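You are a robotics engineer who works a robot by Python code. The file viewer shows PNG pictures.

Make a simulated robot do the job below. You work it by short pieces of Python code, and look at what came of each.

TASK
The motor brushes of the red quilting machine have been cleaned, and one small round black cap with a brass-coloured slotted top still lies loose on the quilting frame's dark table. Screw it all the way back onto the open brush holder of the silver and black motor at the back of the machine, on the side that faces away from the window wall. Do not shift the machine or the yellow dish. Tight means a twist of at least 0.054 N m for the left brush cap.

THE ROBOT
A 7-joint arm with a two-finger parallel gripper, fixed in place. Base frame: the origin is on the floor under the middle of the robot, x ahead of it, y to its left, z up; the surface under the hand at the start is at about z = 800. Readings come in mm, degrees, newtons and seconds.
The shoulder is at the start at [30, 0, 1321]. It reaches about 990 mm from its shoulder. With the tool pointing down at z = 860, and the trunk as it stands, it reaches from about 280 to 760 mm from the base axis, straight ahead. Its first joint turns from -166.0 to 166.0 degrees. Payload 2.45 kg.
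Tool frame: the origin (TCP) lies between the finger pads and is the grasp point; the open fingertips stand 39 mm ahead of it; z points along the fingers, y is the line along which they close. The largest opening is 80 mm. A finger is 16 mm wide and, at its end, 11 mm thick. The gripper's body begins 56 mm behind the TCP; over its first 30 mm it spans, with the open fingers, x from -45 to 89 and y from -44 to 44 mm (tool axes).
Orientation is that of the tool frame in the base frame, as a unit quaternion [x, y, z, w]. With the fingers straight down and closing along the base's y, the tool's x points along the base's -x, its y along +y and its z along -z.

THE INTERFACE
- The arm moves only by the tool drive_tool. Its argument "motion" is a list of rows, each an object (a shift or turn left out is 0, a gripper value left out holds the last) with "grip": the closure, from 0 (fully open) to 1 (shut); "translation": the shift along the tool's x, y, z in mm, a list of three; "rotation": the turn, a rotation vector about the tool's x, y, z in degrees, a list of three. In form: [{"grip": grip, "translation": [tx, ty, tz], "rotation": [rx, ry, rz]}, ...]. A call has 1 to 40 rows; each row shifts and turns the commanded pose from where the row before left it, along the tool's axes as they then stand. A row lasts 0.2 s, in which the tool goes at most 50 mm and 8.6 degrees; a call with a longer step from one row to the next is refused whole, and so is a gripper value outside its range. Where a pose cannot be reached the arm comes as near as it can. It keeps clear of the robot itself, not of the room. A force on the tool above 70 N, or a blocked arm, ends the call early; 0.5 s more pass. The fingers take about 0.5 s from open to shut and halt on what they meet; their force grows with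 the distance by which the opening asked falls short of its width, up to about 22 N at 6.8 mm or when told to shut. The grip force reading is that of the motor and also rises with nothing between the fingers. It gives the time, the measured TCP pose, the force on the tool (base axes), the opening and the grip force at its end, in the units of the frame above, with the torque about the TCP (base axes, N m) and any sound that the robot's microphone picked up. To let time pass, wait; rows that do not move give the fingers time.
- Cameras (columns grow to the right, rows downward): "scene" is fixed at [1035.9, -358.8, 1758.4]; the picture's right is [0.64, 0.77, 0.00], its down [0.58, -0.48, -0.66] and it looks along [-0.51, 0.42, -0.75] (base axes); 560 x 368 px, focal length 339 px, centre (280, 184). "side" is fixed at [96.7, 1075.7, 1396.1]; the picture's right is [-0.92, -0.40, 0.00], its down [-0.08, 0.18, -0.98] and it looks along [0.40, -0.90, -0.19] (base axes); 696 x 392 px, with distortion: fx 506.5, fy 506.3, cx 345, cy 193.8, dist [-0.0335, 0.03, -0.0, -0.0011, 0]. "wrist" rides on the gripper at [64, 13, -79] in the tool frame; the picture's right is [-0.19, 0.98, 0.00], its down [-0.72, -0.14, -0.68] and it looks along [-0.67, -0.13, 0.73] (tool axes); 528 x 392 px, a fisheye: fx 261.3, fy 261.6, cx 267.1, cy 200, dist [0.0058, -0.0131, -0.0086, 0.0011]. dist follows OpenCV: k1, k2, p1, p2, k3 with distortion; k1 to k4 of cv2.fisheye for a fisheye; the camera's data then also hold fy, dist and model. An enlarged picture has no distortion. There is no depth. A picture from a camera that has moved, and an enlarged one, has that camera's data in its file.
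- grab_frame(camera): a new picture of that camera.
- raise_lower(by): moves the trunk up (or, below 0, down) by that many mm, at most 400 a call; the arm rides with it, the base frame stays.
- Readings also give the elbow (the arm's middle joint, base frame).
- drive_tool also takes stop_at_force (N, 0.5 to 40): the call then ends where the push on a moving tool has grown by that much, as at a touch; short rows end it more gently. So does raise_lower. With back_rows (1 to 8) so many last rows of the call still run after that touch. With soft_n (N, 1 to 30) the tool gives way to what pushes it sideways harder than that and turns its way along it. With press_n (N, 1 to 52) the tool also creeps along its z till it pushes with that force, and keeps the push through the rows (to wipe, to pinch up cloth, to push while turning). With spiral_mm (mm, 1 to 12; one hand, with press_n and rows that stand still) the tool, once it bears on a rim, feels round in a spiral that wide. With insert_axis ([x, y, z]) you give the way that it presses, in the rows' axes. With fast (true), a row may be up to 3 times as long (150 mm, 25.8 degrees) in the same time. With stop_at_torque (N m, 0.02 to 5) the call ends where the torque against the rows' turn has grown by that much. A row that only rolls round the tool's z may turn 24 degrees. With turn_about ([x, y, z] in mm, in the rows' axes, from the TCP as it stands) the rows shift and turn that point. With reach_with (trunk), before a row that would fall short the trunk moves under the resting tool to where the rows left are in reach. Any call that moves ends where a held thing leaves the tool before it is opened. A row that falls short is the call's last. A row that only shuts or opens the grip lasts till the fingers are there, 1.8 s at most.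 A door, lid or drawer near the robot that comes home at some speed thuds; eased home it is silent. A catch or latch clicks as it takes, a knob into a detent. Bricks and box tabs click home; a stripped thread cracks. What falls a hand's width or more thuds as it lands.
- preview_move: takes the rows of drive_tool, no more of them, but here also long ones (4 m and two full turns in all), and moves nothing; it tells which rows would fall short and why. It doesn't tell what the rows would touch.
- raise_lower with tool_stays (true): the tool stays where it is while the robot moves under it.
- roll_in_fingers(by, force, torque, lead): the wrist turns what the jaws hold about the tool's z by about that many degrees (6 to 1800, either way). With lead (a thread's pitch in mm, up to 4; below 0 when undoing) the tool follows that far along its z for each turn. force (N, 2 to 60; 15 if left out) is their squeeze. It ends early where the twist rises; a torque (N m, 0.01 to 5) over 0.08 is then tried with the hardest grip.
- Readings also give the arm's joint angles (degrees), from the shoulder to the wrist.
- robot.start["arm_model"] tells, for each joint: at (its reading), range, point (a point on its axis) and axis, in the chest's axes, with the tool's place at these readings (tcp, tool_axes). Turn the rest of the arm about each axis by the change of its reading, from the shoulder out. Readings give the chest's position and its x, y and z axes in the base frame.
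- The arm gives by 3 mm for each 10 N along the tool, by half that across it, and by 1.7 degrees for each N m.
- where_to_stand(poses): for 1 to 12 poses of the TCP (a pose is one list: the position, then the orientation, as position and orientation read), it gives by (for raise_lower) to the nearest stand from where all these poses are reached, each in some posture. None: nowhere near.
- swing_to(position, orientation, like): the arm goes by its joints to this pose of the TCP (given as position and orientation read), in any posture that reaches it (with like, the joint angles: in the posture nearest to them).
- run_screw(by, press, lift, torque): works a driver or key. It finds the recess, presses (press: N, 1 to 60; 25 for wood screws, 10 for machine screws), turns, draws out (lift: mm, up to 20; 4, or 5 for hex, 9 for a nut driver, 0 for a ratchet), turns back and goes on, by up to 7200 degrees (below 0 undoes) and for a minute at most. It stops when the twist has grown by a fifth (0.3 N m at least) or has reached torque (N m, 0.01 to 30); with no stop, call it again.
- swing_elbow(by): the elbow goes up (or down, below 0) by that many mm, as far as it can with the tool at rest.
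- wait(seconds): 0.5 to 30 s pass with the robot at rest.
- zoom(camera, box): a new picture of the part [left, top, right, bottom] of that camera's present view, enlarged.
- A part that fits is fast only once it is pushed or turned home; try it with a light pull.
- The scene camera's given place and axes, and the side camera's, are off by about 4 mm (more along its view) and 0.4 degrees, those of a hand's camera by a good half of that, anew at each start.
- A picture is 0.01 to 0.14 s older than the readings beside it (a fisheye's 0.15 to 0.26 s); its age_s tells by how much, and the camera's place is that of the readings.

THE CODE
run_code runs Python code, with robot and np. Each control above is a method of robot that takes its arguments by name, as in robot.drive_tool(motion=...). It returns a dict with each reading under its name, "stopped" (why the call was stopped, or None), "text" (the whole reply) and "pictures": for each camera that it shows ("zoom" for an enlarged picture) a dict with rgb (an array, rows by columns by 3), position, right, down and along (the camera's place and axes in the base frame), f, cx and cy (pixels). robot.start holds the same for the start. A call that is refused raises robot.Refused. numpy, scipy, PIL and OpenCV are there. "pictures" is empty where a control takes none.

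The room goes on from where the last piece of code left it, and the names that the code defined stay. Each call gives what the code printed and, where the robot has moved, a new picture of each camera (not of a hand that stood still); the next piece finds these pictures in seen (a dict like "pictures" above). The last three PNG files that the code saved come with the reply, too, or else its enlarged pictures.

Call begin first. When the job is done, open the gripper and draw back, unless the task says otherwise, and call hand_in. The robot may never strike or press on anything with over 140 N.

Request:
begin()

```text
The code runs in /workdir/runs/start0.
time_s: 0.0
position: [574.1, -87.0, 1374.1]
orientation: [0.0, 1.0, 0.0, 0.0]
wrist_force: [0.1, 1.2, 0.0]
moment: [-0.03, 0.0, -0.04]
gripper_width: 79.9
finger_force: 0.1
joint angles: [6.6, 22.1, -3.5, 90.0, 1.4, 67.9, -10.3]
elbow: [218.7, -22.1, 1684.0]
trunk travel left (down, up): [-350.0, 190.0]
chest position: [0.1, 1.3, 1321.6]
chest axes: [[1.0, 0.0, -0.0003], [0.0, 1.0, 0.0], [0.0003, 0.0, 1.0]]
at 0 s; pictures: scene, wrist, side
```

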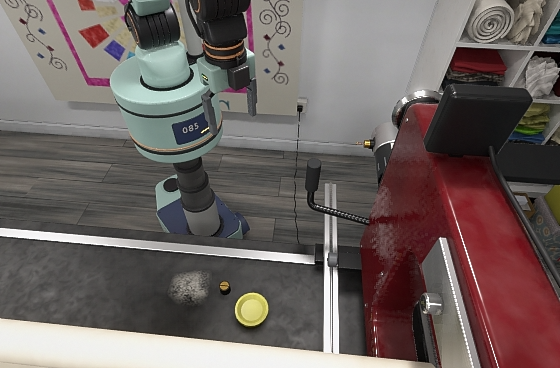

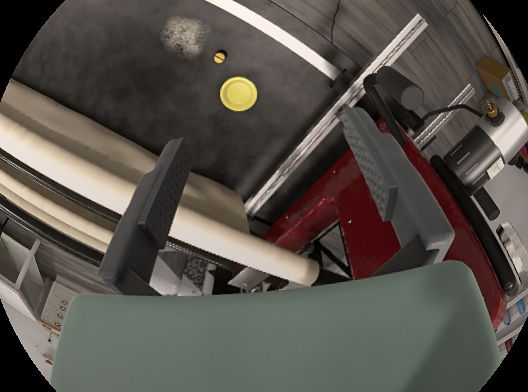

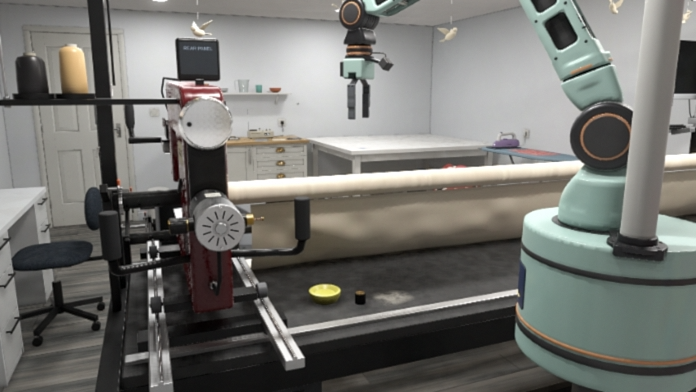

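```python
print(robot.start.keys())
print(robot.start["arm_model"])
for k,v in robot.start["pictures"].items():
    print(k,{a:b for a,b in v.items() if a!='rgb'})
from PIL import Image
def save(p,name,s=1):
    im=Image.fromarray(p['rgb'] if isinstance(p,dict) else p)
    if s!=1: im=im.resize((int(im.width*s),int(im.height*s)),Image.LANCZOS)
    im.save(name)
z1=robot.zoom(camera='side',box=[160,175,290,265])['pictures']['zoom']; save(z1,'z1.png')
z2=robot.zoom(camera='scene',box=[340,105,430,175])['pictures']['zoom']; save(z2,'z2.png')
z3=robot.zoom(camera='scene',box=[195,265,275,335])['pictures']['zoom']; save(z3,'z3.png')
print({a:b for a,b in z1.items() if a!='rgb'}, z1['rgb'].shape)
```

```text
dict_keys(['stopped', 'text', 'time_s', 'position', 'orientation', 'wrist_force', 'moment', 'gripper_width', 'finger_force', 'joint angles', 'elbow', 'trunk travel left (down, up)', 'chest position', 'chest axes', 'pictures', 'arm_model'])
{'at': [6.56, 22.11, -3.45, 90.05, 1.4, 67.88, -10.28], 'range': [[-164.0, 164.0], [-84.0, 118.0], [-147.0, 147.0], [2.0, 147.0], [-164.0, 164.0], [-115.0, 115.0], [-172.0, 172.0]], 'point': [[29.6, 0.0, -172.8], [29.6, 0.0, 0.3], [75.0, -5.2, 113.0], [217.2, -24.0, 361.3], [341.2, -45.5, 352.9], [573.3, -87.6, 257.1], [573.3, -87.6, 187.1]], 'axis': [[0.0003, 0.0, -1.0], [0.1142, 0.9935, 0.0], [0.3736, -0.043, 0.9266], [0.1695, 0.9853, -0.0226], [0.9117, -0.1654, -0.3761], [0.1785, 0.9839, 0.0], [0.0004, -0.0001, -1.0]], 'slides': [False, False, False, False, False, False, False], 'tcp': [573.4, -87.6, 53.4], 'tool_axes': [[-1.0, 0.0001, -0.0004], [0.0001, 1.0, -0.0001], [0.0004, -0.0001, -1.0]]}
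scene {'position': array([1035.9, -358.8, 1758.4]), 'right': array([0.6382, 0.7699, 0.    ]), 'down': array([ 0.5753, -0.4769, -0.6646]), 'along': array([-0.5116,  0.4241, -0.7472]), 'f': 338.8, 'cx': 280.0, 'cy': 184.0, 'age_s': 0.049}
wrist {'position': array([ 509.7,  -74.6, 1452.8]), 'right': array([ 1.935e-01,  9.811e-01, -5.000e-04]), 'down': array([ 0.7183, -0.1413,  0.6813]), 'along': array([ 0.6683, -0.1322, -0.7321]), 'f': 261.3, 'cx': 267.1, 'cy': 200.0, 'fy': 261.6, 'dist': array([ 0.0058, -0.0131, -0.0086,  0.0011]), 'model': 'fisheye', 'age_s': 0.229}
side {'position': array([  96.7, 1075.7, 1396.1]), 'right': array([-0.9152, -0.4031,  0.    ]), 'down': array([-0.0781,  0.1773, -0.9811]), 'along': array([ 0.3955, -0.8978, -0.1937]), 'f': 506.5, 'cx': 345.0, 'cy': 193.8, 'fy': 506.3, 'dist': array([-0.0335,  0.03  , -0.    , -0.0011,  0.    ]), 'model': 'radial', 'age_s': 0.043}
{'position': array([  96.7, 1075.7, 1396.1]), 'right': array([-0.9152, -0.4031,  0.    ]), 'down': array([-0.0781,  0.1773, -0.9811]), 'along': array([ 0.3955, -0.8978, -0.1937]), 'f': 2183.8, 'cx': 866.5, 'cy': 81.2, 'age_s': 0.043} (390, 696, 3)
at 0 s; pictures: z1.png, z2.png, z3.png
```

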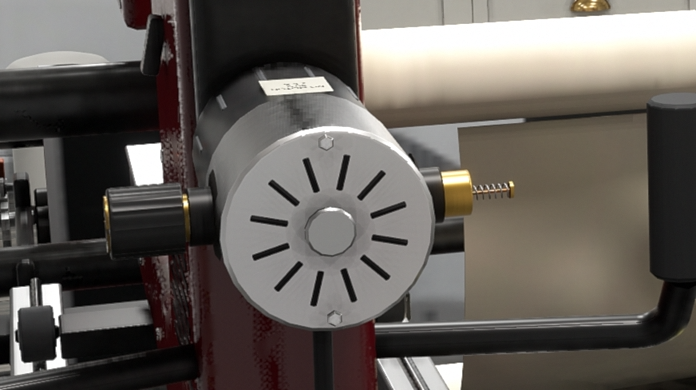

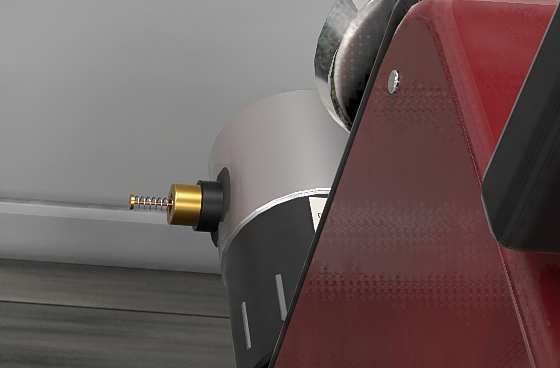

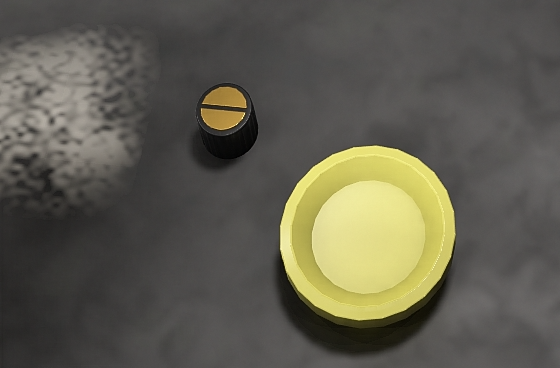

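```python
import cv2
from scipy.spatial.transform import Rotation as Rot
def ray(p,u,v):
    f=p['f']; fy=p.get('fy',f)
    K=np.array([[f,0,p['cx']],[0,fy,p['cy']],[0,0,1.]])
    m=p.get('model')
    if m=='fisheye':
        x,y=cv2.fisheye.undistortPoints(np.array([[[u,v]]],float),K,np.array(p['dist'],float))[0,0]
    elif m=='radial':
        x,y=cv2.undistortPoints(np.array([[[u,v]]],float),K,np.array(p['dist'],float))[0,0]
    else:
        x,y=(u-p['cx'])/f,(v-p['cy'])/fy
    d=np.array(p['along'])+x*np.array(p['right'])+y*np.array(p['down'])
    return np.array(p['position'],float),d/np.linalg.norm(d)
def tri(rays):
    A=np.zeros((3,3));b=np.zeros(3)
    for o,d in rays:
        M=np.eye(3)-np.outer(d,d);A+=M;b+=M@o
    X=np.linalg.solve(A,b)
    return X,[float(np.linalg.norm(np.cross(X-o,d))) for o,d in rays]
def proj(p,X):
    X=np.atleast_2d(X)-np.array(p['position'])
    c=np.stack([X@np.array(p['right']),X@np.array(p['down']),X@np.array(p['along'])],1)
    f=p['f']; fy=p.get('fy',f)
    K=np.array([[f,0,p['cx']],[0,fy,p['cy']],[0,0,1.]])
    m=p.get('model')
    if m=='fisheye':
        return cv2.fisheye.projectPoints(c[None],np.zeros(3),np.zeros(3),K,np.array(p['dist'],float))[0].reshape(-1,2)
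    if m=='radial':
        return cv2.projectPoints(c,np.zeros(3),np.zeros(3),K,np.array(p['dist'],float))[0].reshape(-1,2)
    return np.stack([c[:,0]/c[:,2]*f+p['cx'],c[:,1]/c[:,2]*fy+p['cy']],1)
np.set_printoptions(precision=2,suppress=True)
print('spring tip',tri([ray(z1,513,189),ray(z2,132,203)]))
print('brass end',tri([ray(z1,472,192),ray(z2,171,204)]))
print('brass base',tri([ray(z1,443,194),ray(z2,198,205)]))
z4=robot.zoom(camera='side',box=[300,270,400,326])['pictures']['zoom']; save(z4,'z4.png')
z5=robot.zoom(camera='wrist',box=[190,30,270,120])['pictures']['zoom']; save(z5,'z5.png')
z6=robot.zoom(camera='wrist',box=[440,70,528,200])['pictures']['zoom']; save(z6,'z6.png')
print({a:b for a,b in z6.items() if a!='rgb'}, z6['rgb'].shape)
```

```text
spring tip (array([ 641.87,  239.05, 1150.62]), [2.5498458296788904, 2.5498458296789095])
brass end (array([ 655.08,  253.38, 1151.03]), [2.322824413039031, 2.322824413039012])
brass base (array([ 664.42,  263.12, 1151.32]), [2.2235136110210383, 2.22351361102117])
{'position': array([ 509.7,  -74.6, 1452.8]), 'right': array([ 0.19,  0.98, -0.  ]), 'down': array([ 0.72, -0.14,  0.68]), 'along': array([ 0.67, -0.13, -0.73]), 'f': 246.2, 'cx': -0.2, 'cy': 527.8, 'age_s': 0.229} (528, 528, 3)
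at 0 s; pictures: z4.png, z5.png, z6.png
```

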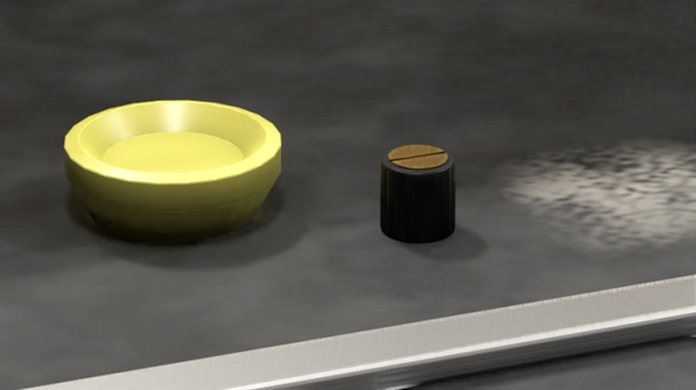

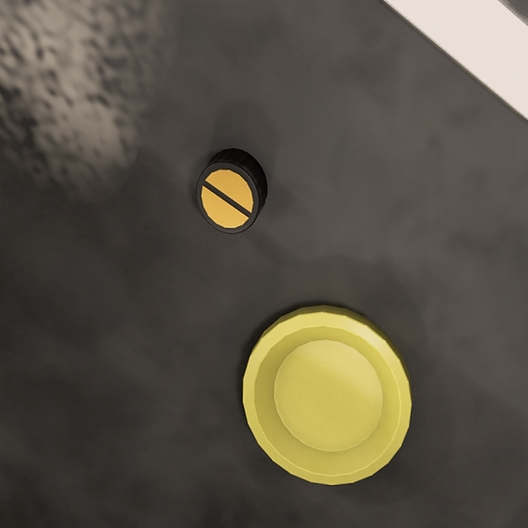

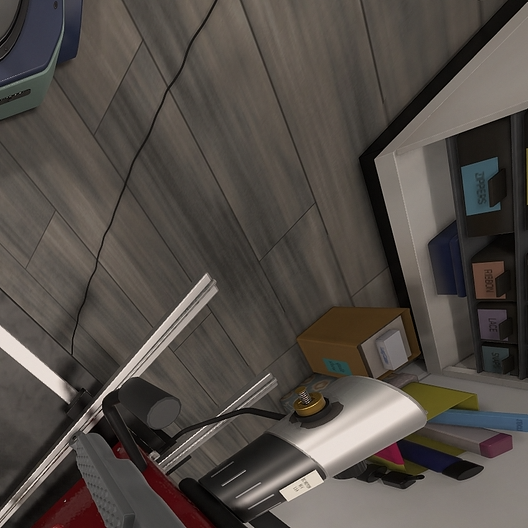

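```python
print('cap top',tri([ray(z3,224,107),ray(z4,417.5,156.5),ray(z5,227.5,198.5)]))
print('cap top 2',tri([ray(z3,224,107),ray(z4,417.5,156.5)]))
print('dish bottom',tri([ray(z3,368,237),ray(z5,328,395)]))
S=robot.start['pictures']
print('handle top',tri([ray(S['scene'],314,162),ray(S['side'],302,200),ray(S['wrist'],412,97)]))
print('handle bottom',tri([ray(S['scene'],312,190),ray(S['side'],302,238)]))
def onz(p,u,v,z):
    o,d=ray(p,u,v); return o+d*(z-o[2])/d[2]
a=onz(S['scene'],10,233,810);b=onz(S['scene'],310,259,810);print(a,b,np.degrees(np.arctan2(*(b-a)[1::-1])))
a=onz(S['scene'],330,184,850);b=onz(S['scene'],331,350,850);print(a,b,np.degrees(np.arctan2(*(b-a)[1::-1])))
save(S['scene'],'a.png',2);save(S['side'],'b.png',2);save(S['wrist'],'c.png',2)
```

```text
cap top (array([ 609.18, -206.33,  835.79]), [6.258948553267971, 5.197616735704455, 2.4175391839091573])
cap top 2 (array([ 607.58, -205.21,  835.1 ]), [5.535604102730766, 5.5356041027307095])
dish bottom (array([ 710.14, -187.15,  832.17]), [1.9824558333651532, 1.9824558333651237])
handle top (array([ 633.94,   87.94, 1163.89]), [6.189827169955402, 4.909043527660962, 3.263025591682433])
handle bottom (array([ 638.59,   84.89, 1070.58]), [2.647109580483482, 2.6471095804835243])
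[ -17.85 -649.43  810.  ] [688.35  51.28 810.  ] 44.776798933577105
[528.43 294.93 850.  ] [922.73 -99.42 850.  ] -45.00376687460986
at 0 s; pictures: a.png, b.png, c.png
```

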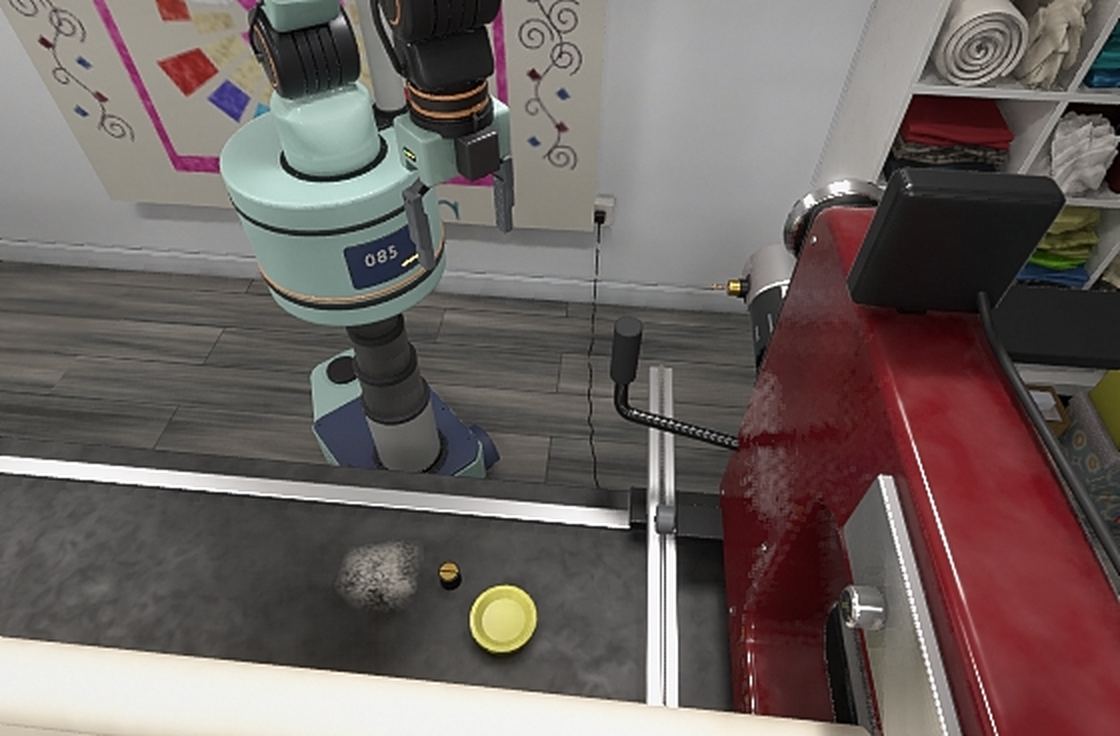

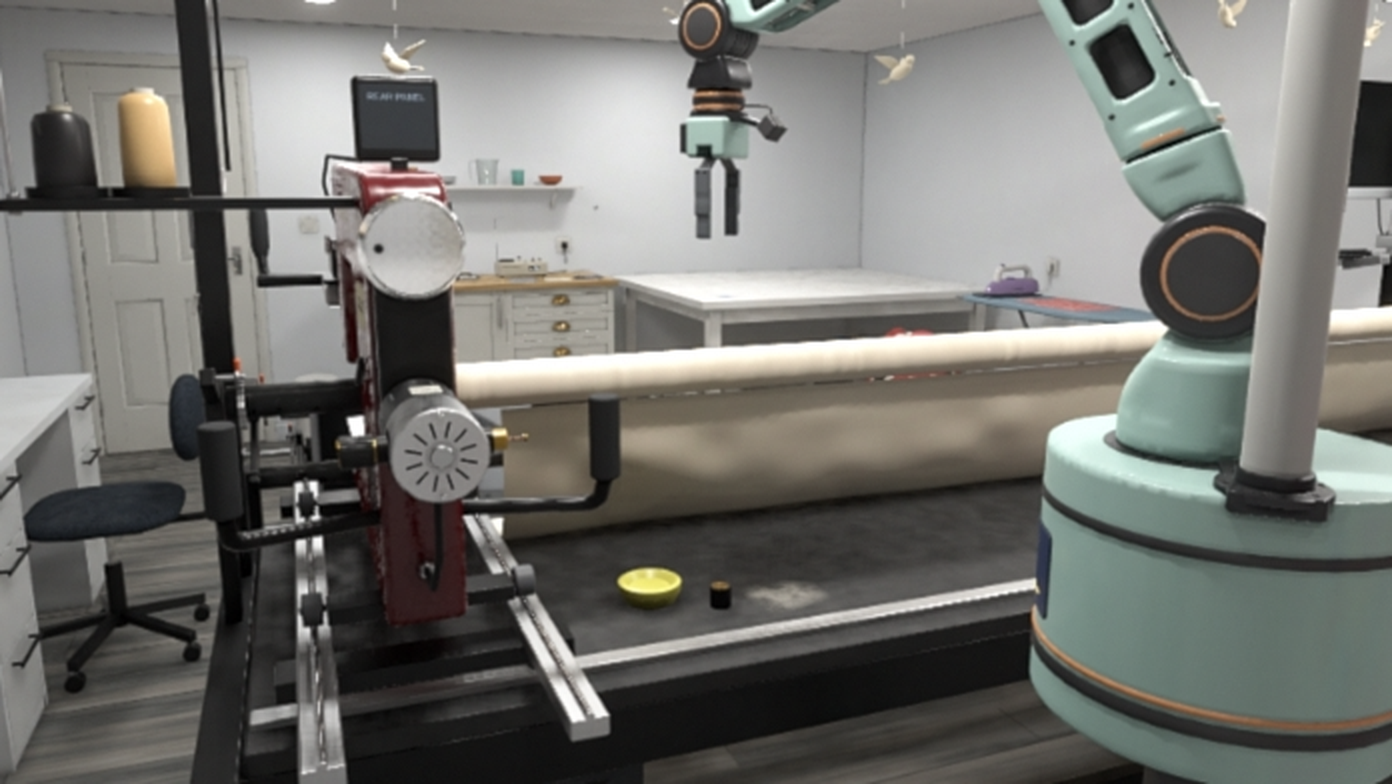

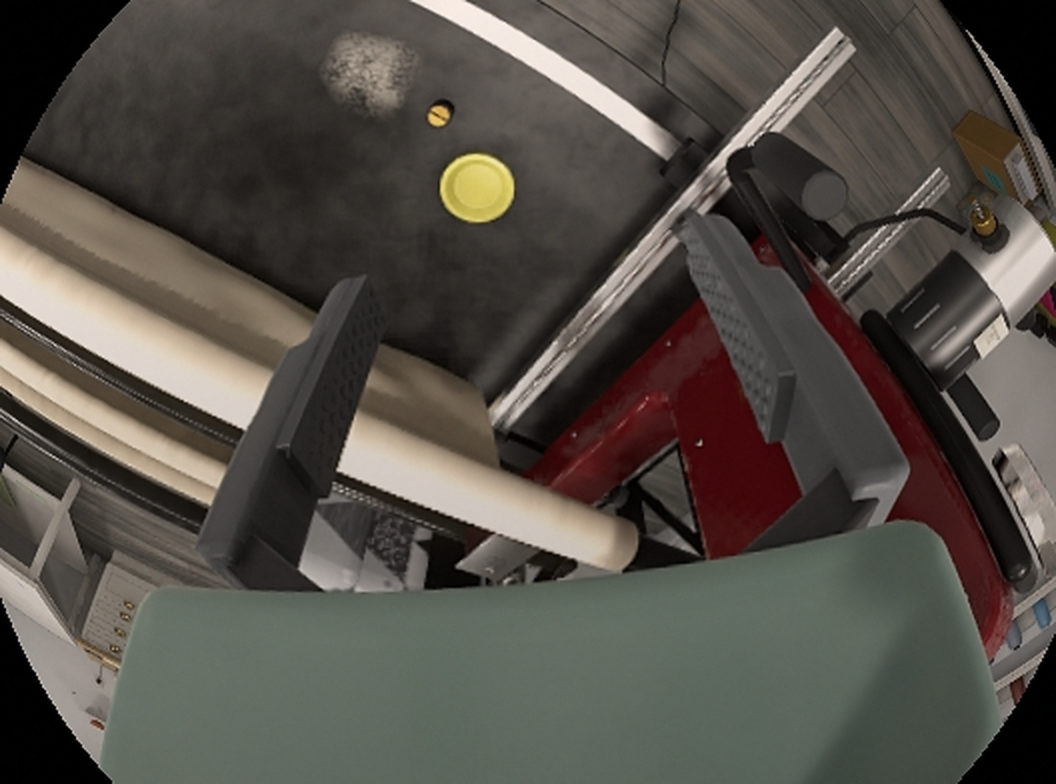

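```python
z7=robot.zoom(camera='side',box=[310,0,420,130])['pictures']['zoom']; save(z7,'z7.png')
z8=robot.zoom(camera='scene',box=[170,10,290,145])['pictures']['zoom']; save(z8,'z8.png')
U=np.array([1,1,0])/np.sqrt(2); V=np.array([-1,1,0])/np.sqrt(2); Z=np.array([0,0,1.])
def Rxz(x,z):
    z=np.array(z,float);z/=np.linalg.norm(z);x=np.array(x,float);x=x-z*(x@z);x/=np.linalg.norm(x)
    return Rot.from_matrix(np.stack([x,np.cross(z,x),z],1))
H=np.array([655.,253.4,1151.])
poses=[]
for x in [V,-Z,Z]:
    for d in [35,150]:
        poses.append(list(H-d*U)+list(Rxz(x,U).as_quat()))
poses.append([608,-206,849,0,1,0,0])
for p in poses:
    print(np.round(p,2),robot.where_to_stand(poses=[[float(a) for a in p]])['text'])
```

```text
[ 630.25  228.65 1151.      0.27    0.65    0.65    0.27] by: 0.0
[ 548.93  147.33 1151.      0.27    0.65    0.65    0.27] by: 0.0
[ 630.25  228.65 1151.     -0.27    0.65    0.27    0.65] by: 0.0
[ 548.93  147.33 1151.     -0.27    0.65    0.27    0.65] by: 0.0
[ 630.25  228.65 1151.      0.65    0.27    0.65   -0.27] by: 0.0
[ 548.93  147.33 1151.      0.65    0.27    0.65   -0.27] by: 0.0
[ 608 -206  849    0    1    0    0] by: -200.0
at 0 s; pictures: scene, wrist, side, z7.png, z8.png
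```

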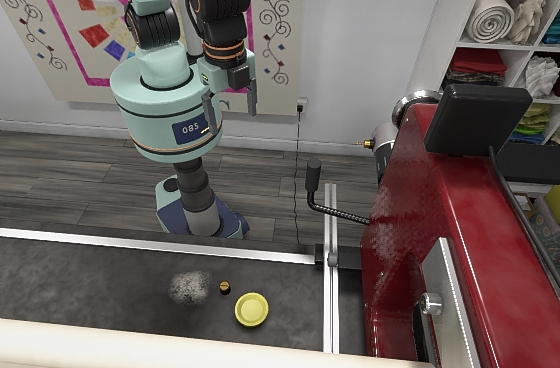

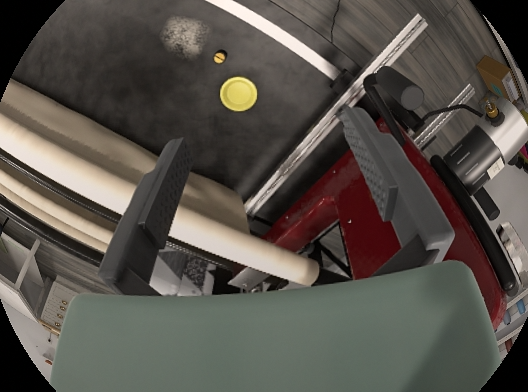

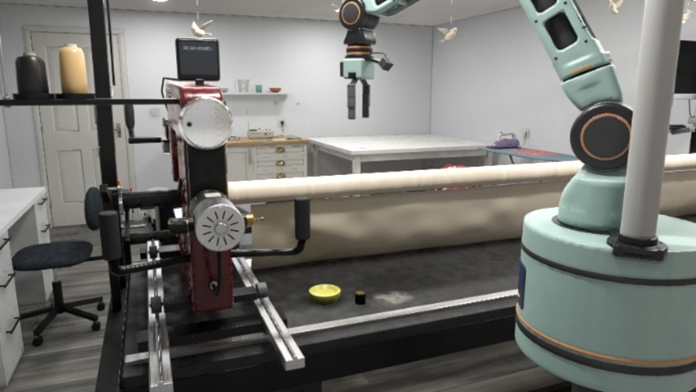

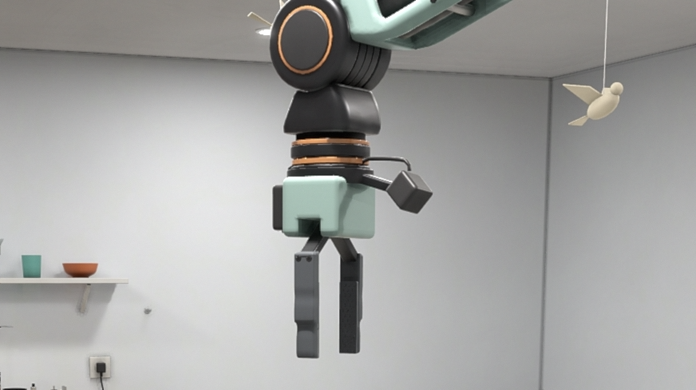

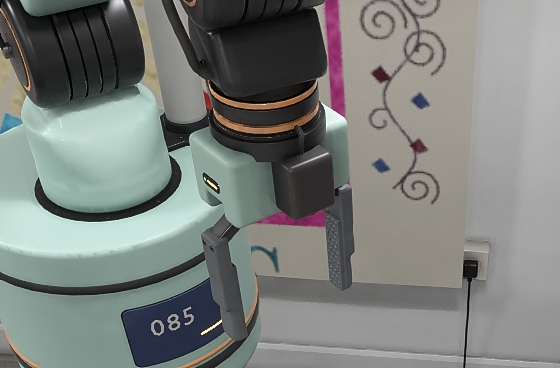

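```python
last=robot.start
def upd(r):
    global last
    last=r
    return r
def pose(r=None):
    r=r or last
    return np.array(r['position'],float),Rot.from_quat(r['orientation'])
def show(r=None):
    r=r or last
    p,R=pose(r)
    print('t',r['time_s'],'pos',p,'uvz',np.array([p@U,p@V,p[2]]),'x',np.round(R.as_matrix()[:,0],3).tolist(),'z',np.round(R.as_matrix()[:,2],3).tolist())
    print('  F',r['wrist_force'],'M',r['moment'],'w',r['gripper_width'],'ff',r['finger_force'],'stop',r['stopped'])
    print('  q',r['joint angles'],'elbow',r['elbow'],'trunk',r['trunk travel left (down, up)'])
def rows_to(p1,R1=None,p0=None,R0=None,step=25,rstep=6,grip=None):
    if p0 is None: p0,R0=pose()
    if R1 is None: R1=R0
    p1=np.array(p1,float)
    rv=(R0.inv()*R1).as_rotvec()
    n=int(max(1,np.ceil(np.linalg.norm(p1-p0)/step),np.ceil(np.degrees(np.linalg.norm(rv))/rstep)))
    rows=[]
    for i in range(n):
        Ri=R0*Rot.from_rotvec(rv*i/n)
        row={'translation':[float(a) for a in Ri.inv().apply((p1-p0)/n)],'rotation':[float(a) for a in np.degrees(rv/n)]}
        if grip is not None: row['grip']=grip
        rows.append(row)
    return rows
def go(p1,R1=None,step=25,rstep=6,grip=None,**kw):
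    rows=rows_to(p1,R1,step=step,rstep=rstep,grip=grip)
    for i in range(0,len(rows),40):
        r=upd(robot.drive_tool(motion=rows[i:i+40],**kw))
        if r['stopped']: break
    return r
def zoomat(cam,X,half,name=None):
    p=robot.grab_frame(camera=cam)['pictures'][cam]
    u,v=proj(p,X)[0]; h,w=p['rgb'].shape[:2]
    hy=half*(h/w if cam!='wrist' else 1)
    box=[int(max(0,u-half)),int(max(0,v-hy)),int(min(w,u+half)),int(min(h,v+hy))]
    z=robot.zoom(camera=cam,box=box)['pictures']['zoom']
    if name: save(z,name)
    return z
za=robot.zoom(camera='side',box=[300,60,416,125])['pictures']['zoom']; save(za,'za.png')
r=upd(robot.drive_tool(motion=[{'grip':0.62}])); print(r['text'])
zb=robot.zoom(camera='side',box=[300,60,416,125])['pictures']['zoom']; save(zb,'zb.png')
p,R=pose()
print(proj(za,[p+R.apply([0,40,39]),p+R.apply([0,-40,39]),p+R.apply([0,15,39]),p+R.apply([0,-15,39]),p+R.apply([0,15,49])]))
```

```text
time_s: 0.8
position: [573.7, -87.0, 1374.2]
orientation: [0.0, 1.0, 0.0, 0.0]
wrist_force: [0.6, 0.3, -0.1]
mean force: [0.2, 0.0, 0.33]
moment: [0.0, -0.01, 0.01]
gripper_width: 29.8
finger_force: 0.1
joint angles: [6.6, 22.1, -3.5, 90.1, 1.4, 67.9, -10.3]
elbow: [214.4, -23.8, 1682.2]
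joints allow a turn about the tool's z of: [230.0, -210.0]
trunk travel left (down, up): [-350.0, 190.0]
chest position: [0.1, 1.3, 1321.6]
chest axes: [[1.0, 0.0, -0.0003], [0.0, 1.0, 0.0], [0.0003, 0.0, 1.0]]
[[309.87 358.67]
 [383.63 349.98]
 [333.85 355.85]
 [361.48 352.59]
 [333.75 380.56]]
at 1 s; pictures: scene, wrist, side, za.png, zb.png
```

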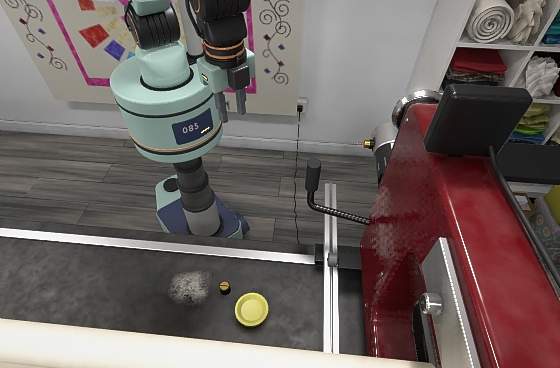

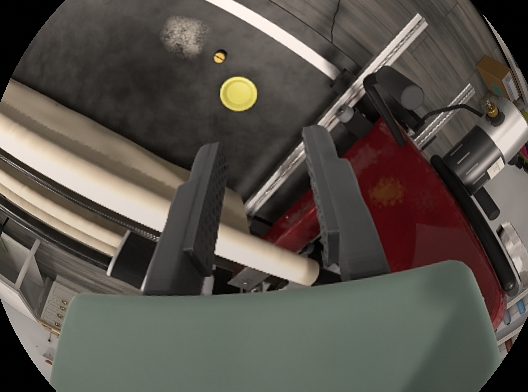

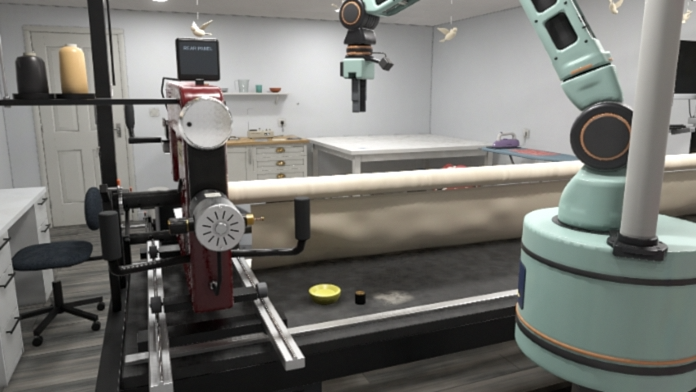

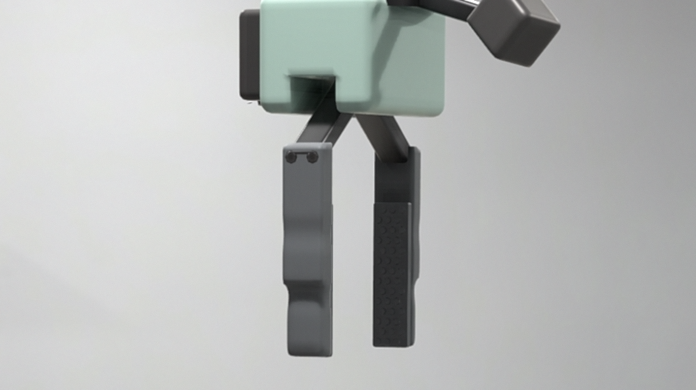

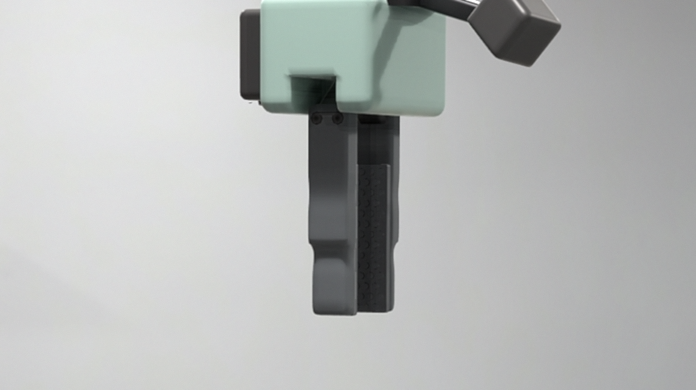

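```python
def line2d(p,u,v):
    o,d=ray(p,u,v); return np.array([o@V,o[2]]),np.array([d@V,d[2]])/np.hypot(d@V,d[2])
def inter(ls):
    A=np.zeros((2,2));b=np.zeros(2)
    for o,d in ls:
        M=np.eye(2)-np.outer(d,d);A+=M;b+=M@o
    return np.linalg.solve(A,b)
print('roller v,z',inter([line2d(S['side'],350,183),line2d(S['wrist'],250,249)]))
print('roller edge',inter([line2d(S['side'],350,175),line2d(S['scene'],200,340)]))
C=np.array([609,-206.5,835.]); print(C@U,C@V)
r=upd(robot.raise_lower(by=-200)); show()
```

```text
roller v,z [-821.4  1110.22]
roller edge [-811.33 1138.41]
284.61047942758535 -576.6455800576294
t 3.7 pos [ 573.9  -87.7 1175. ] uvz [ 343.8  -467.82 1175.  ] x [-1.0, 0.0, 0.0] z [0.0, 0.0, -1.0]
  F [1.1, 0.5, -0.3] M [0.01, 0.03, -0.01] w 29.8 ff 0.0 stop None
  q [6.6, 22.1, -3.4, 90.1, 1.4, 67.8, -10.2] elbow [220.9, -26.5, 1483.1] trunk [-150.0, 390.0]
at 4 s; pictures: scene, wrist, side
```

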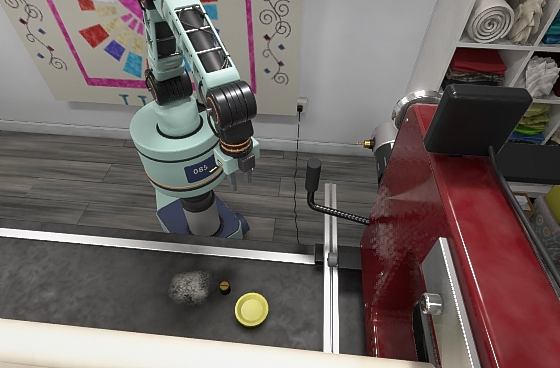

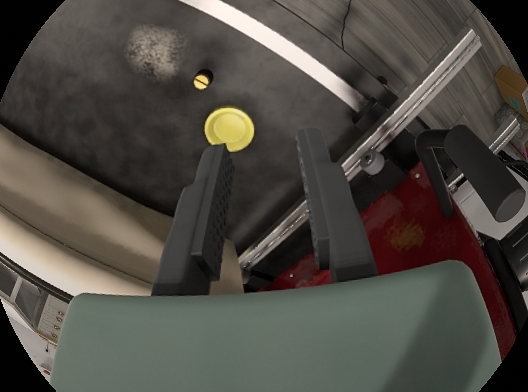

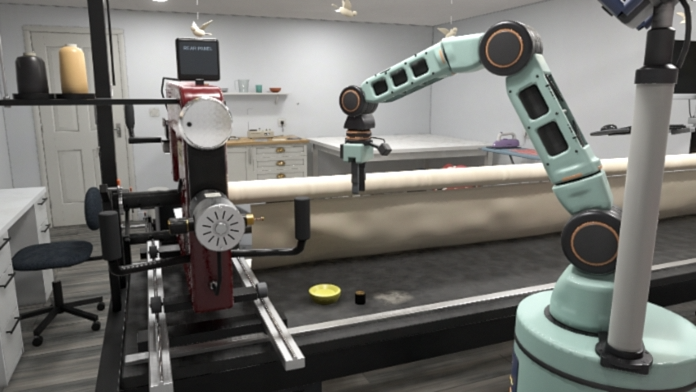

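```python
Rd=Rot.from_quat([0,1,0,0])
w1=zoomat('wrist',C,30,'w1.png')
print(robot.preview_move(motion=rows_to([609,-206.5,835],Rd))['text'])
go([609,-206.5,1050],Rd,grip=0.3); show()
go([609,-206.5,930],Rd); show()
w2=zoomat('wrist',C,45,'w2.png')
print(proj(w1,C),proj(w2,C))
```

```text
every row is in reach
t 5.7 pos [ 610.9 -206.7 1049.1] uvz [ 285.81 -578.13 1049.1 ] x [-1.0, 0.0, 0.0] z [0.0, 0.0, -1.0]
  F [0.0, 0.7, -0.3] M [0.0, 0.02, 0.0] w 55.9 ff 0.0 stop None
  q [16.6, 37.7, -4.4, 84.6, 3.2, 57.9, -21.8] elbow [295.6, -81.0, 1422.2] trunk [-150.0, 390.0]
t 7.3 pos [ 608.5 -205.9  931.3] uvz [ 284.68 -575.87  931.3 ] x [-1.0, 0.0, 0.0] z [0.0, 0.0, -1.0]
  F [0.0, 0.3, -0.6] M [0.01, 0.01, 0.0] w 55.9 ff 0.1 stop None
  q [17.2, 46.7, -3.6, 88.5, 3.8, 44.9, -22.3] elbow [337.2, -98.6, 1373.1] trunk [-150.0, 390.0]
[[289.96 291.09]] [[265.82 288.94]]
at 7 s; pictures: scene, wrist, side, w1.png, w2.png
```

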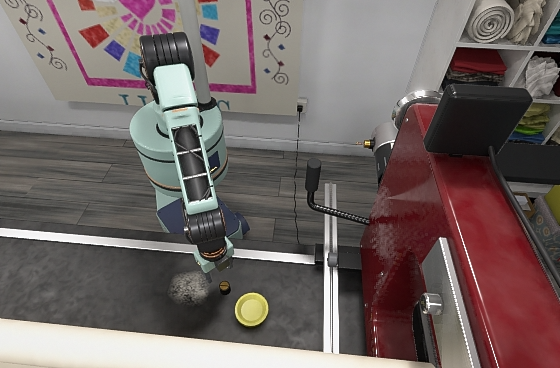

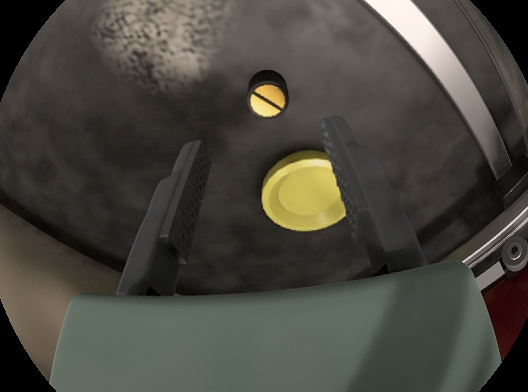

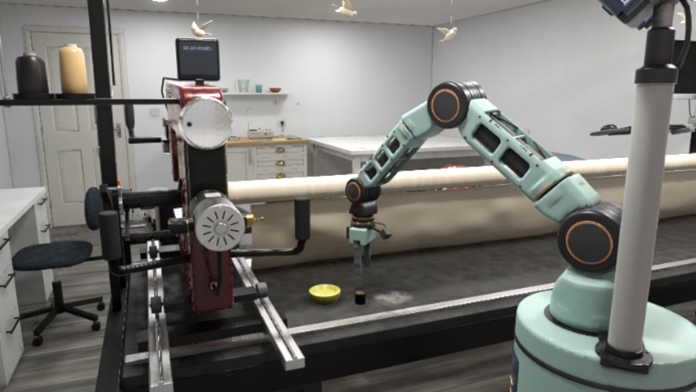

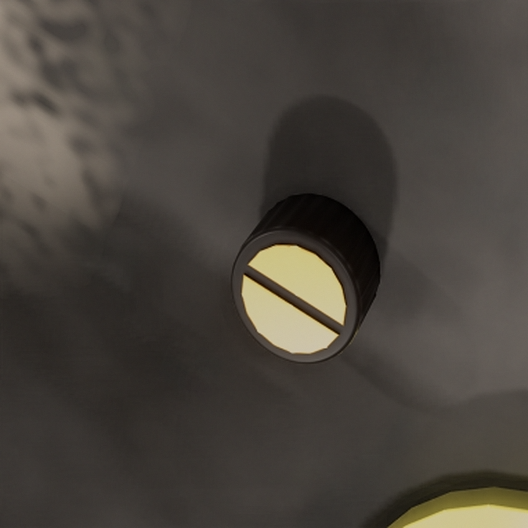

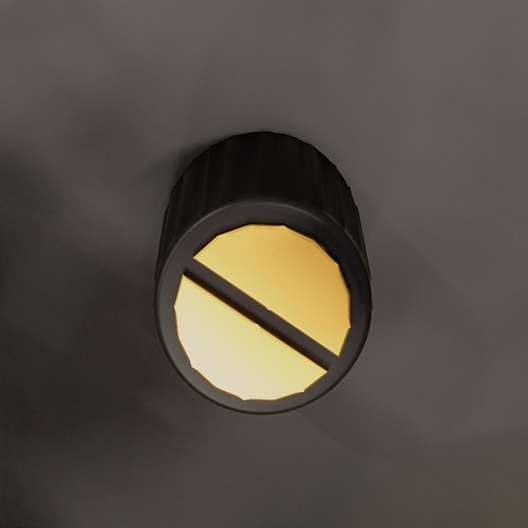

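```python
from scipy.optimize import least_squares
def brass_pts(z,X0,rad=18):
    im=z['rgb'].astype(int)
    m=((im[...,0]-im[...,2]>35)&(im[...,0]>90)).astype(np.uint8)
    vv,uu=np.nonzero(m)
    d=np.array(z['along'])[None]+((uu-z['cx'])/z['f'])[:,None]*np.array(z['right'])+((vv-z['cy'])/z['f'])[:,None]*np.array(z['down'])
    P=z['position']+d*((X0[2]-z['position'][2])/d[:,2])[:,None]
    k=np.linalg.norm(P-X0,axis=1)<rad
    pts=np.stack([uu[k],vv[k]],1).astype(np.int32)
    hull=cv2.convexHull(pts)[:,0]
    P=np.array([onz(z,u,v,X0[2]) for u,v in hull])
    M=cv2.moments((P[:,:2]-X0[:2]).astype(np.float32))
    c=np.array([M['m10']/M['m00']+X0[0],M['m01']/M['m00']+X0[1],X0[2]])
    return c,np.sqrt(M['m00']/np.pi)
obs=[]
def add(z):
    c,rr=brass_pts(z,C); p,R=pose()
    obs.append((z,c,rr,p,R)); print(c,rr,p)
print(brass_pts(w1,C)); add(w2)
for ang,zz in [(90,930),(90,885),(0,885),(-90,885),(-90,930)]:
    go([609,-206.5,zz],Rd*Rot.from_euler('z',ang,degrees=True),rstep=8)
    upd(robot.wait(seconds=0.5))
    add(zoomat('wrist',C,50,f'w{ang}_{zz}.png'))
show()
```

```text
(array([ 611.1 , -206.48,  835.  ]), np.float64(12.249837842686496))
[ 612.66 -207.78  835.  ] 12.267535148477076 [ 608.5 -205.9  931.3]
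[ 613.16 -202.7   835.  ] 12.241572139332195 [ 608.4 -206.1  930. ]
[ 614.87 -203.53  835.  ] 12.049474521540576 [ 608.8 -206.8  881.8]
[ 613.13 -206.47  835.  ] 12.312185480769136 [ 608.3 -206.9  888.6]
[ 615.47 -207.87  835.  ] 12.052934418912901 [ 610.5 -207.9  883.3]
[ 615.26 -207.69  835.  ] 12.159881657497246 [ 606.4 -204.6  929.9]
t 20.6 pos [ 606.4 -204.6  929.9] uvz [ 284.12 -573.46  929.9 ] x [0.0, -1.0, 0.001] z [-0.001, -0.001, -1.0]
  F [-0.3, -0.2, 0.1] M [-0.02, 0.0, -0.01] w 55.9 ff 0.0 stop None
  q [33.7, 48.4, 21.2, 89.0, -21.9, 46.7, -93.9] elbow [309.6, -169.2, 1365.1] trunk [-150.0, 390.0]
at 21 s; pictures: scene, wrist, side, w0_885.png, w-90_885.png, w-90_930.png
```

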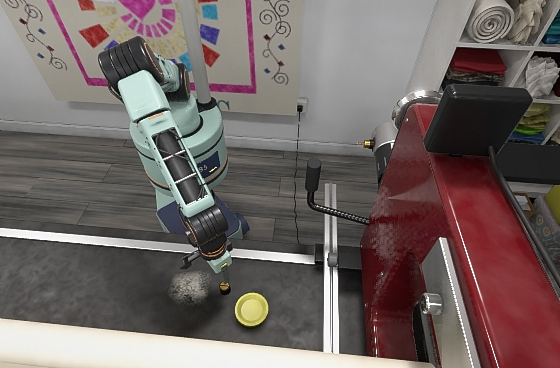

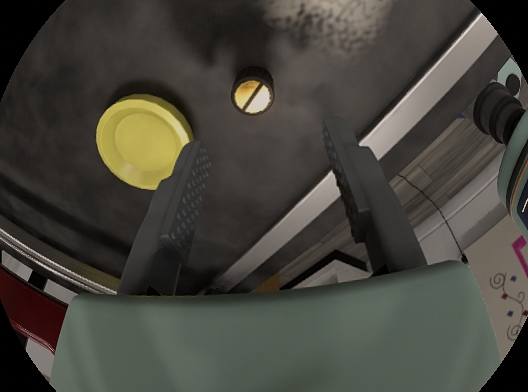

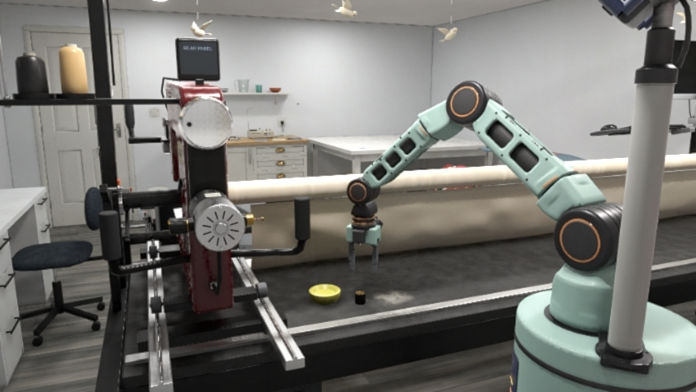

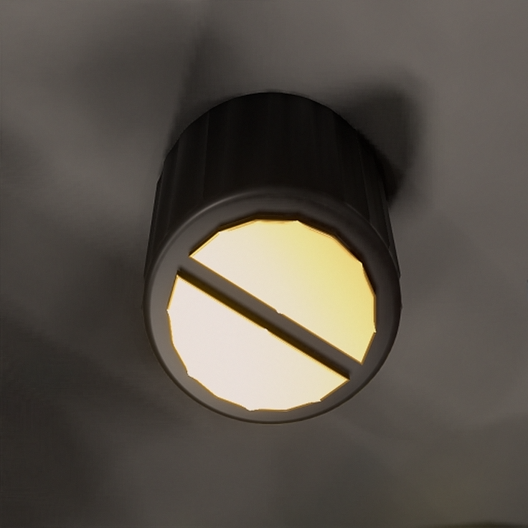

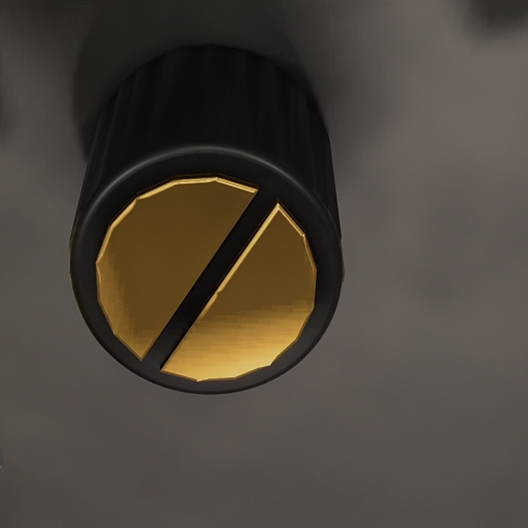

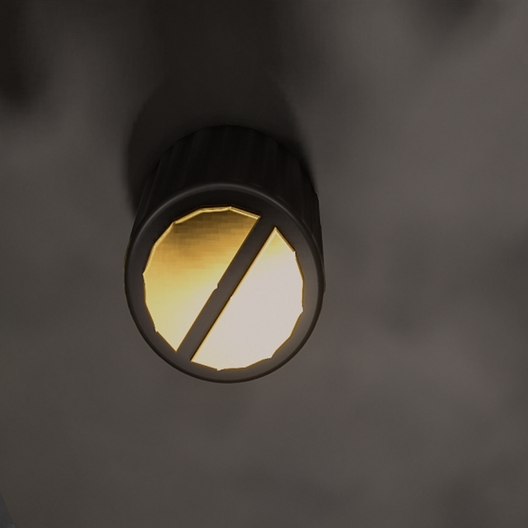

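```python
def camrel(z,p,R):
    return R.inv().apply(z['position']-p), R.inv().apply(np.array([z['right'],z['down'],z['along']]))
for z,c,rr,p,R in obs: print(camrel(z,p,R)[0], np.round(camrel(z,p,R)[1][2],4).tolist())
def res(x,verbose=False):
    X=x[:3];dp=x[3:6];dr=x[6:9];r0=x[9]
    out=[]
    for z,c,rr,p,R in obs:
        o=z['position']+R.apply(dp)
        d=c-z['position']; d=(R*Rot.from_rotvec(np.radians(dr))*R.inv()).apply(d)
        s=(X[2]-o[2])/d[2]
        P=o+d*s
        e=[(P[0]-X[0])/0.4,(P[1]-X[1])/0.4,(rr*s-r0)/0.08]
        if verbose: print(P-X,rr*s-r0)
        out+=e
    return np.r_[out,dp/1.5,dr/0.2]
sol=least_squares(res,np.r_[C,np.zeros(6),12.2]); print(sol.x); res(sol.x,True)
print(np.sqrt(np.diag(np.linalg.inv(sol.jac.T@sol.jac))))
```

```text
[ 63.1  11.1 -79.3] [-0.6682, -0.1322, 0.7322]
[ 63.13  11.61 -77.72] [-0.6701, -0.1318, 0.7304]
[ 62.67  13.44 -79.67] [-0.6679, -0.1315, 0.7326]
[ 62.56  12.52 -78.35] [-0.6665, -0.1324, 0.7337]
[ 63.31  14.45 -79.44] [-0.667, -0.1349, 0.7328]
[ 65.01  13.11 -78.89] [-0.6699, -0.1315, 0.7307]
[ 614.89 -205.69  833.38   -0.99    0.43   -0.08   -0.24   -0.16   -0.01
   12.33]
[-0.04 -1.04  0.  ] 0.06471718627454592
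[-0.63  0.87  0.  ] 0.04044209885809735
[ 0.85 -0.07  0.  ] -0.1050447066221114
[0.56 0.04 0.  ] 0.15352772636972034
[-0.15  0.08  0.  ] -0.10704388599308423
[-0.6   0.13  0.  ] -0.04659841883256988
[0.19 0.18 2.16 0.88 0.54 1.5  0.17 0.17 0.2  0.14]
at 21 s; pictures: none, as the robot has not moved
```

```python
cmdP=np.array([608.3,-205.1,930.3]); cmdR=pose()[1]
errs=[]
def mv(p1,R1=None,step=25,rstep=6,grip=None,settle=1,quiet=False,**kw):
    global cmdP,cmdR
    if R1 is None: R1=cmdR
    rows=rows_to(p1,R1,cmdP,cmdR,step=step,rstep=rstep,grip=grip)+[{'translation':[0,0,0]}]*settle
    for i in range(0,len(rows),40):
        r=upd(robot.drive_tool(motion=rows[i:i+40],**kw))
        if r['stopped']:
            cmdP,cmdR=pose(); print('STOPPED',r['text']); return r
    cmdP=np.array(p1,float);cmdR=R1
    p,R=pose(); e=np.r_[p-cmdP,np.degrees((R*cmdR.inv()).as_rotvec())]; errs.append(e)
    if not quiet: print('err',e,'F',r['wrist_force'],'q',r['joint angles'])
    return r
C=np.array([614.9,-205.7,833.5])
mv([614.9,-205.7,900],Rd,grip=0.42)
mv([614.9,-205.7,875],Rd)
w=zoomat('wrist',C,90,'w.png'); print(brass_pts(w,C))
s=zoomat('side',C+[0,0,10],58,'s.png')
sc=zoomat('scene',C+[0,0,10],46,'sc.png')
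show()
```

```text
err [-0.3   0.1   0.5   0.    0.    0.11] F [0.8, -0.1, -0.2] q [19.0, 50.1, -0.6, 87.3, 0.8, 42.6, -20.2]
err [ 0.8  -2.7   1.    0.11  0.    0.11] F [-0.6, -0.9, 0.4] q [19.2, 52.6, -0.6, 86.7, 0.8, 40.7, -20.4]
(array([ 607.8 , -206.68,  833.5 ]), np.float64(11.165404650133674))
t 25.7 pos [ 615.7 -208.4  876. ] uvz [ 288.   -582.73  876.  ] x [-1.0, -0.002, -0.0] z [-0.0, 0.002, -1.0]
  F [-0.6, -0.9, 0.4] M [0.02, -0.01, 0.0] w 45.8 ff 0.0 stop None
  q [19.2, 52.6, -0.6, 86.7, 0.8, 40.7, -20.4] elbow [356.0, -115.9, 1338.0] trunk [-150.0, 390.0]
at 26 s; pictures: scene, wrist, side, w.png, s.png, sc.png
```

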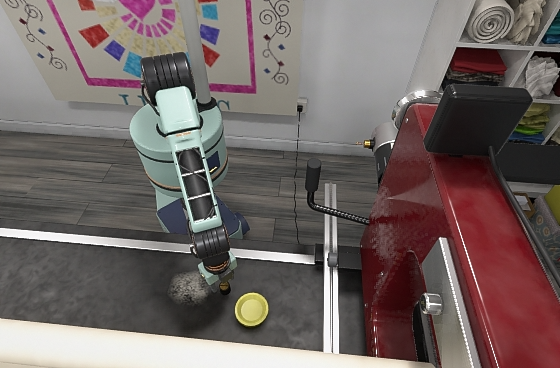

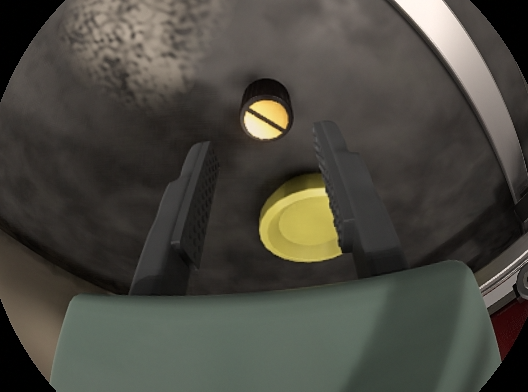

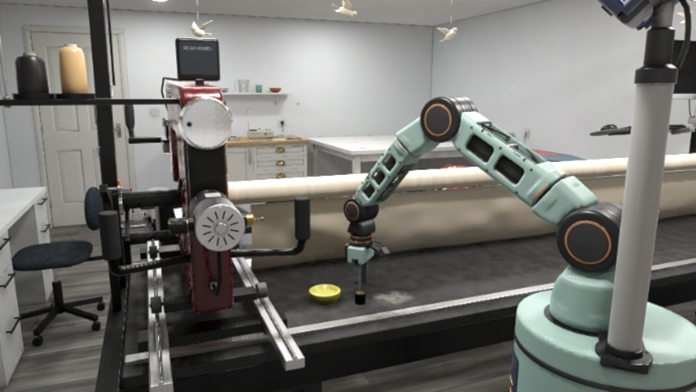

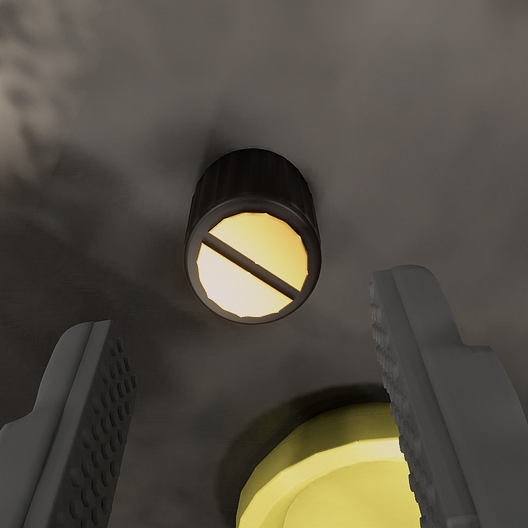

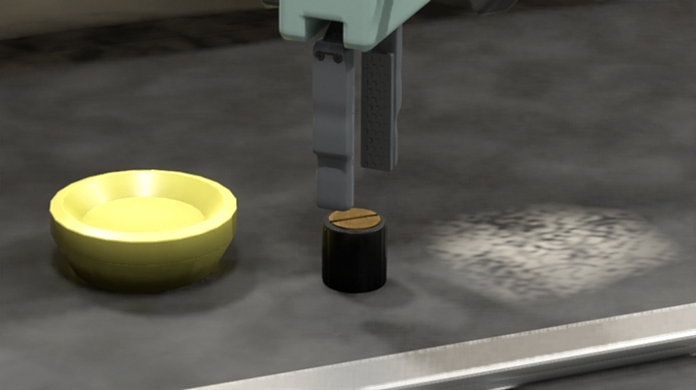

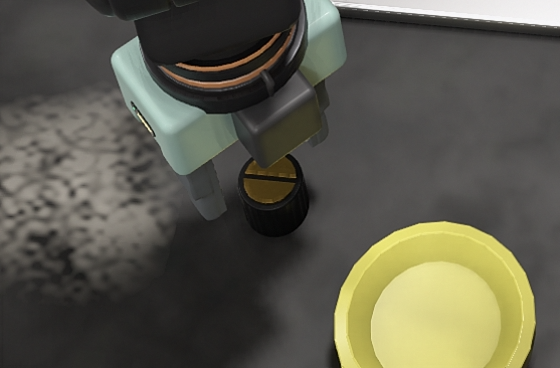

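```python
CAMP=np.mean([camrel(z,p,R)[0] for z,c,rr,p,R in obs],0); CAMA=np.mean([camrel(z,p,R)[1] for z,c,rr,p,R in obs],0)
print(CAMP,CAMA.round(4).tolist())
for i in range(3):
    upd(robot.wait(seconds=0.5))
    w=zoomat('wrist',C,60,'w.png'); print(brass_pts(w,C),w['position'],last['position'],w['age_s'])
```

```text
[ 63.3   12.71 -78.89] [[-0.1937, 0.9811, 0.0006], [-0.7182, -0.1414, -0.6813], [-0.6683, -0.1324, 0.732]]
(array([ 613.98, -207.37,  833.5 ]), np.float64(12.50191747548947)) [ 551.3 -196.   954.5] [615.5, -208.2, 875.5] 0.261
(array([ 614.07, -207.44,  833.5 ]), np.float64(12.504409949693219)) [ 551.2 -196.   954.6] [615.5, -208.2, 875.6] 0.237
(array([ 614.15, -207.43,  833.5 ]), np.float64(12.493494725579618)) [ 551.3 -196.   954.6] [615.5, -208.2, 875.6] 0.247
at 27 s; pictures: scene, wrist, side, w.png
```

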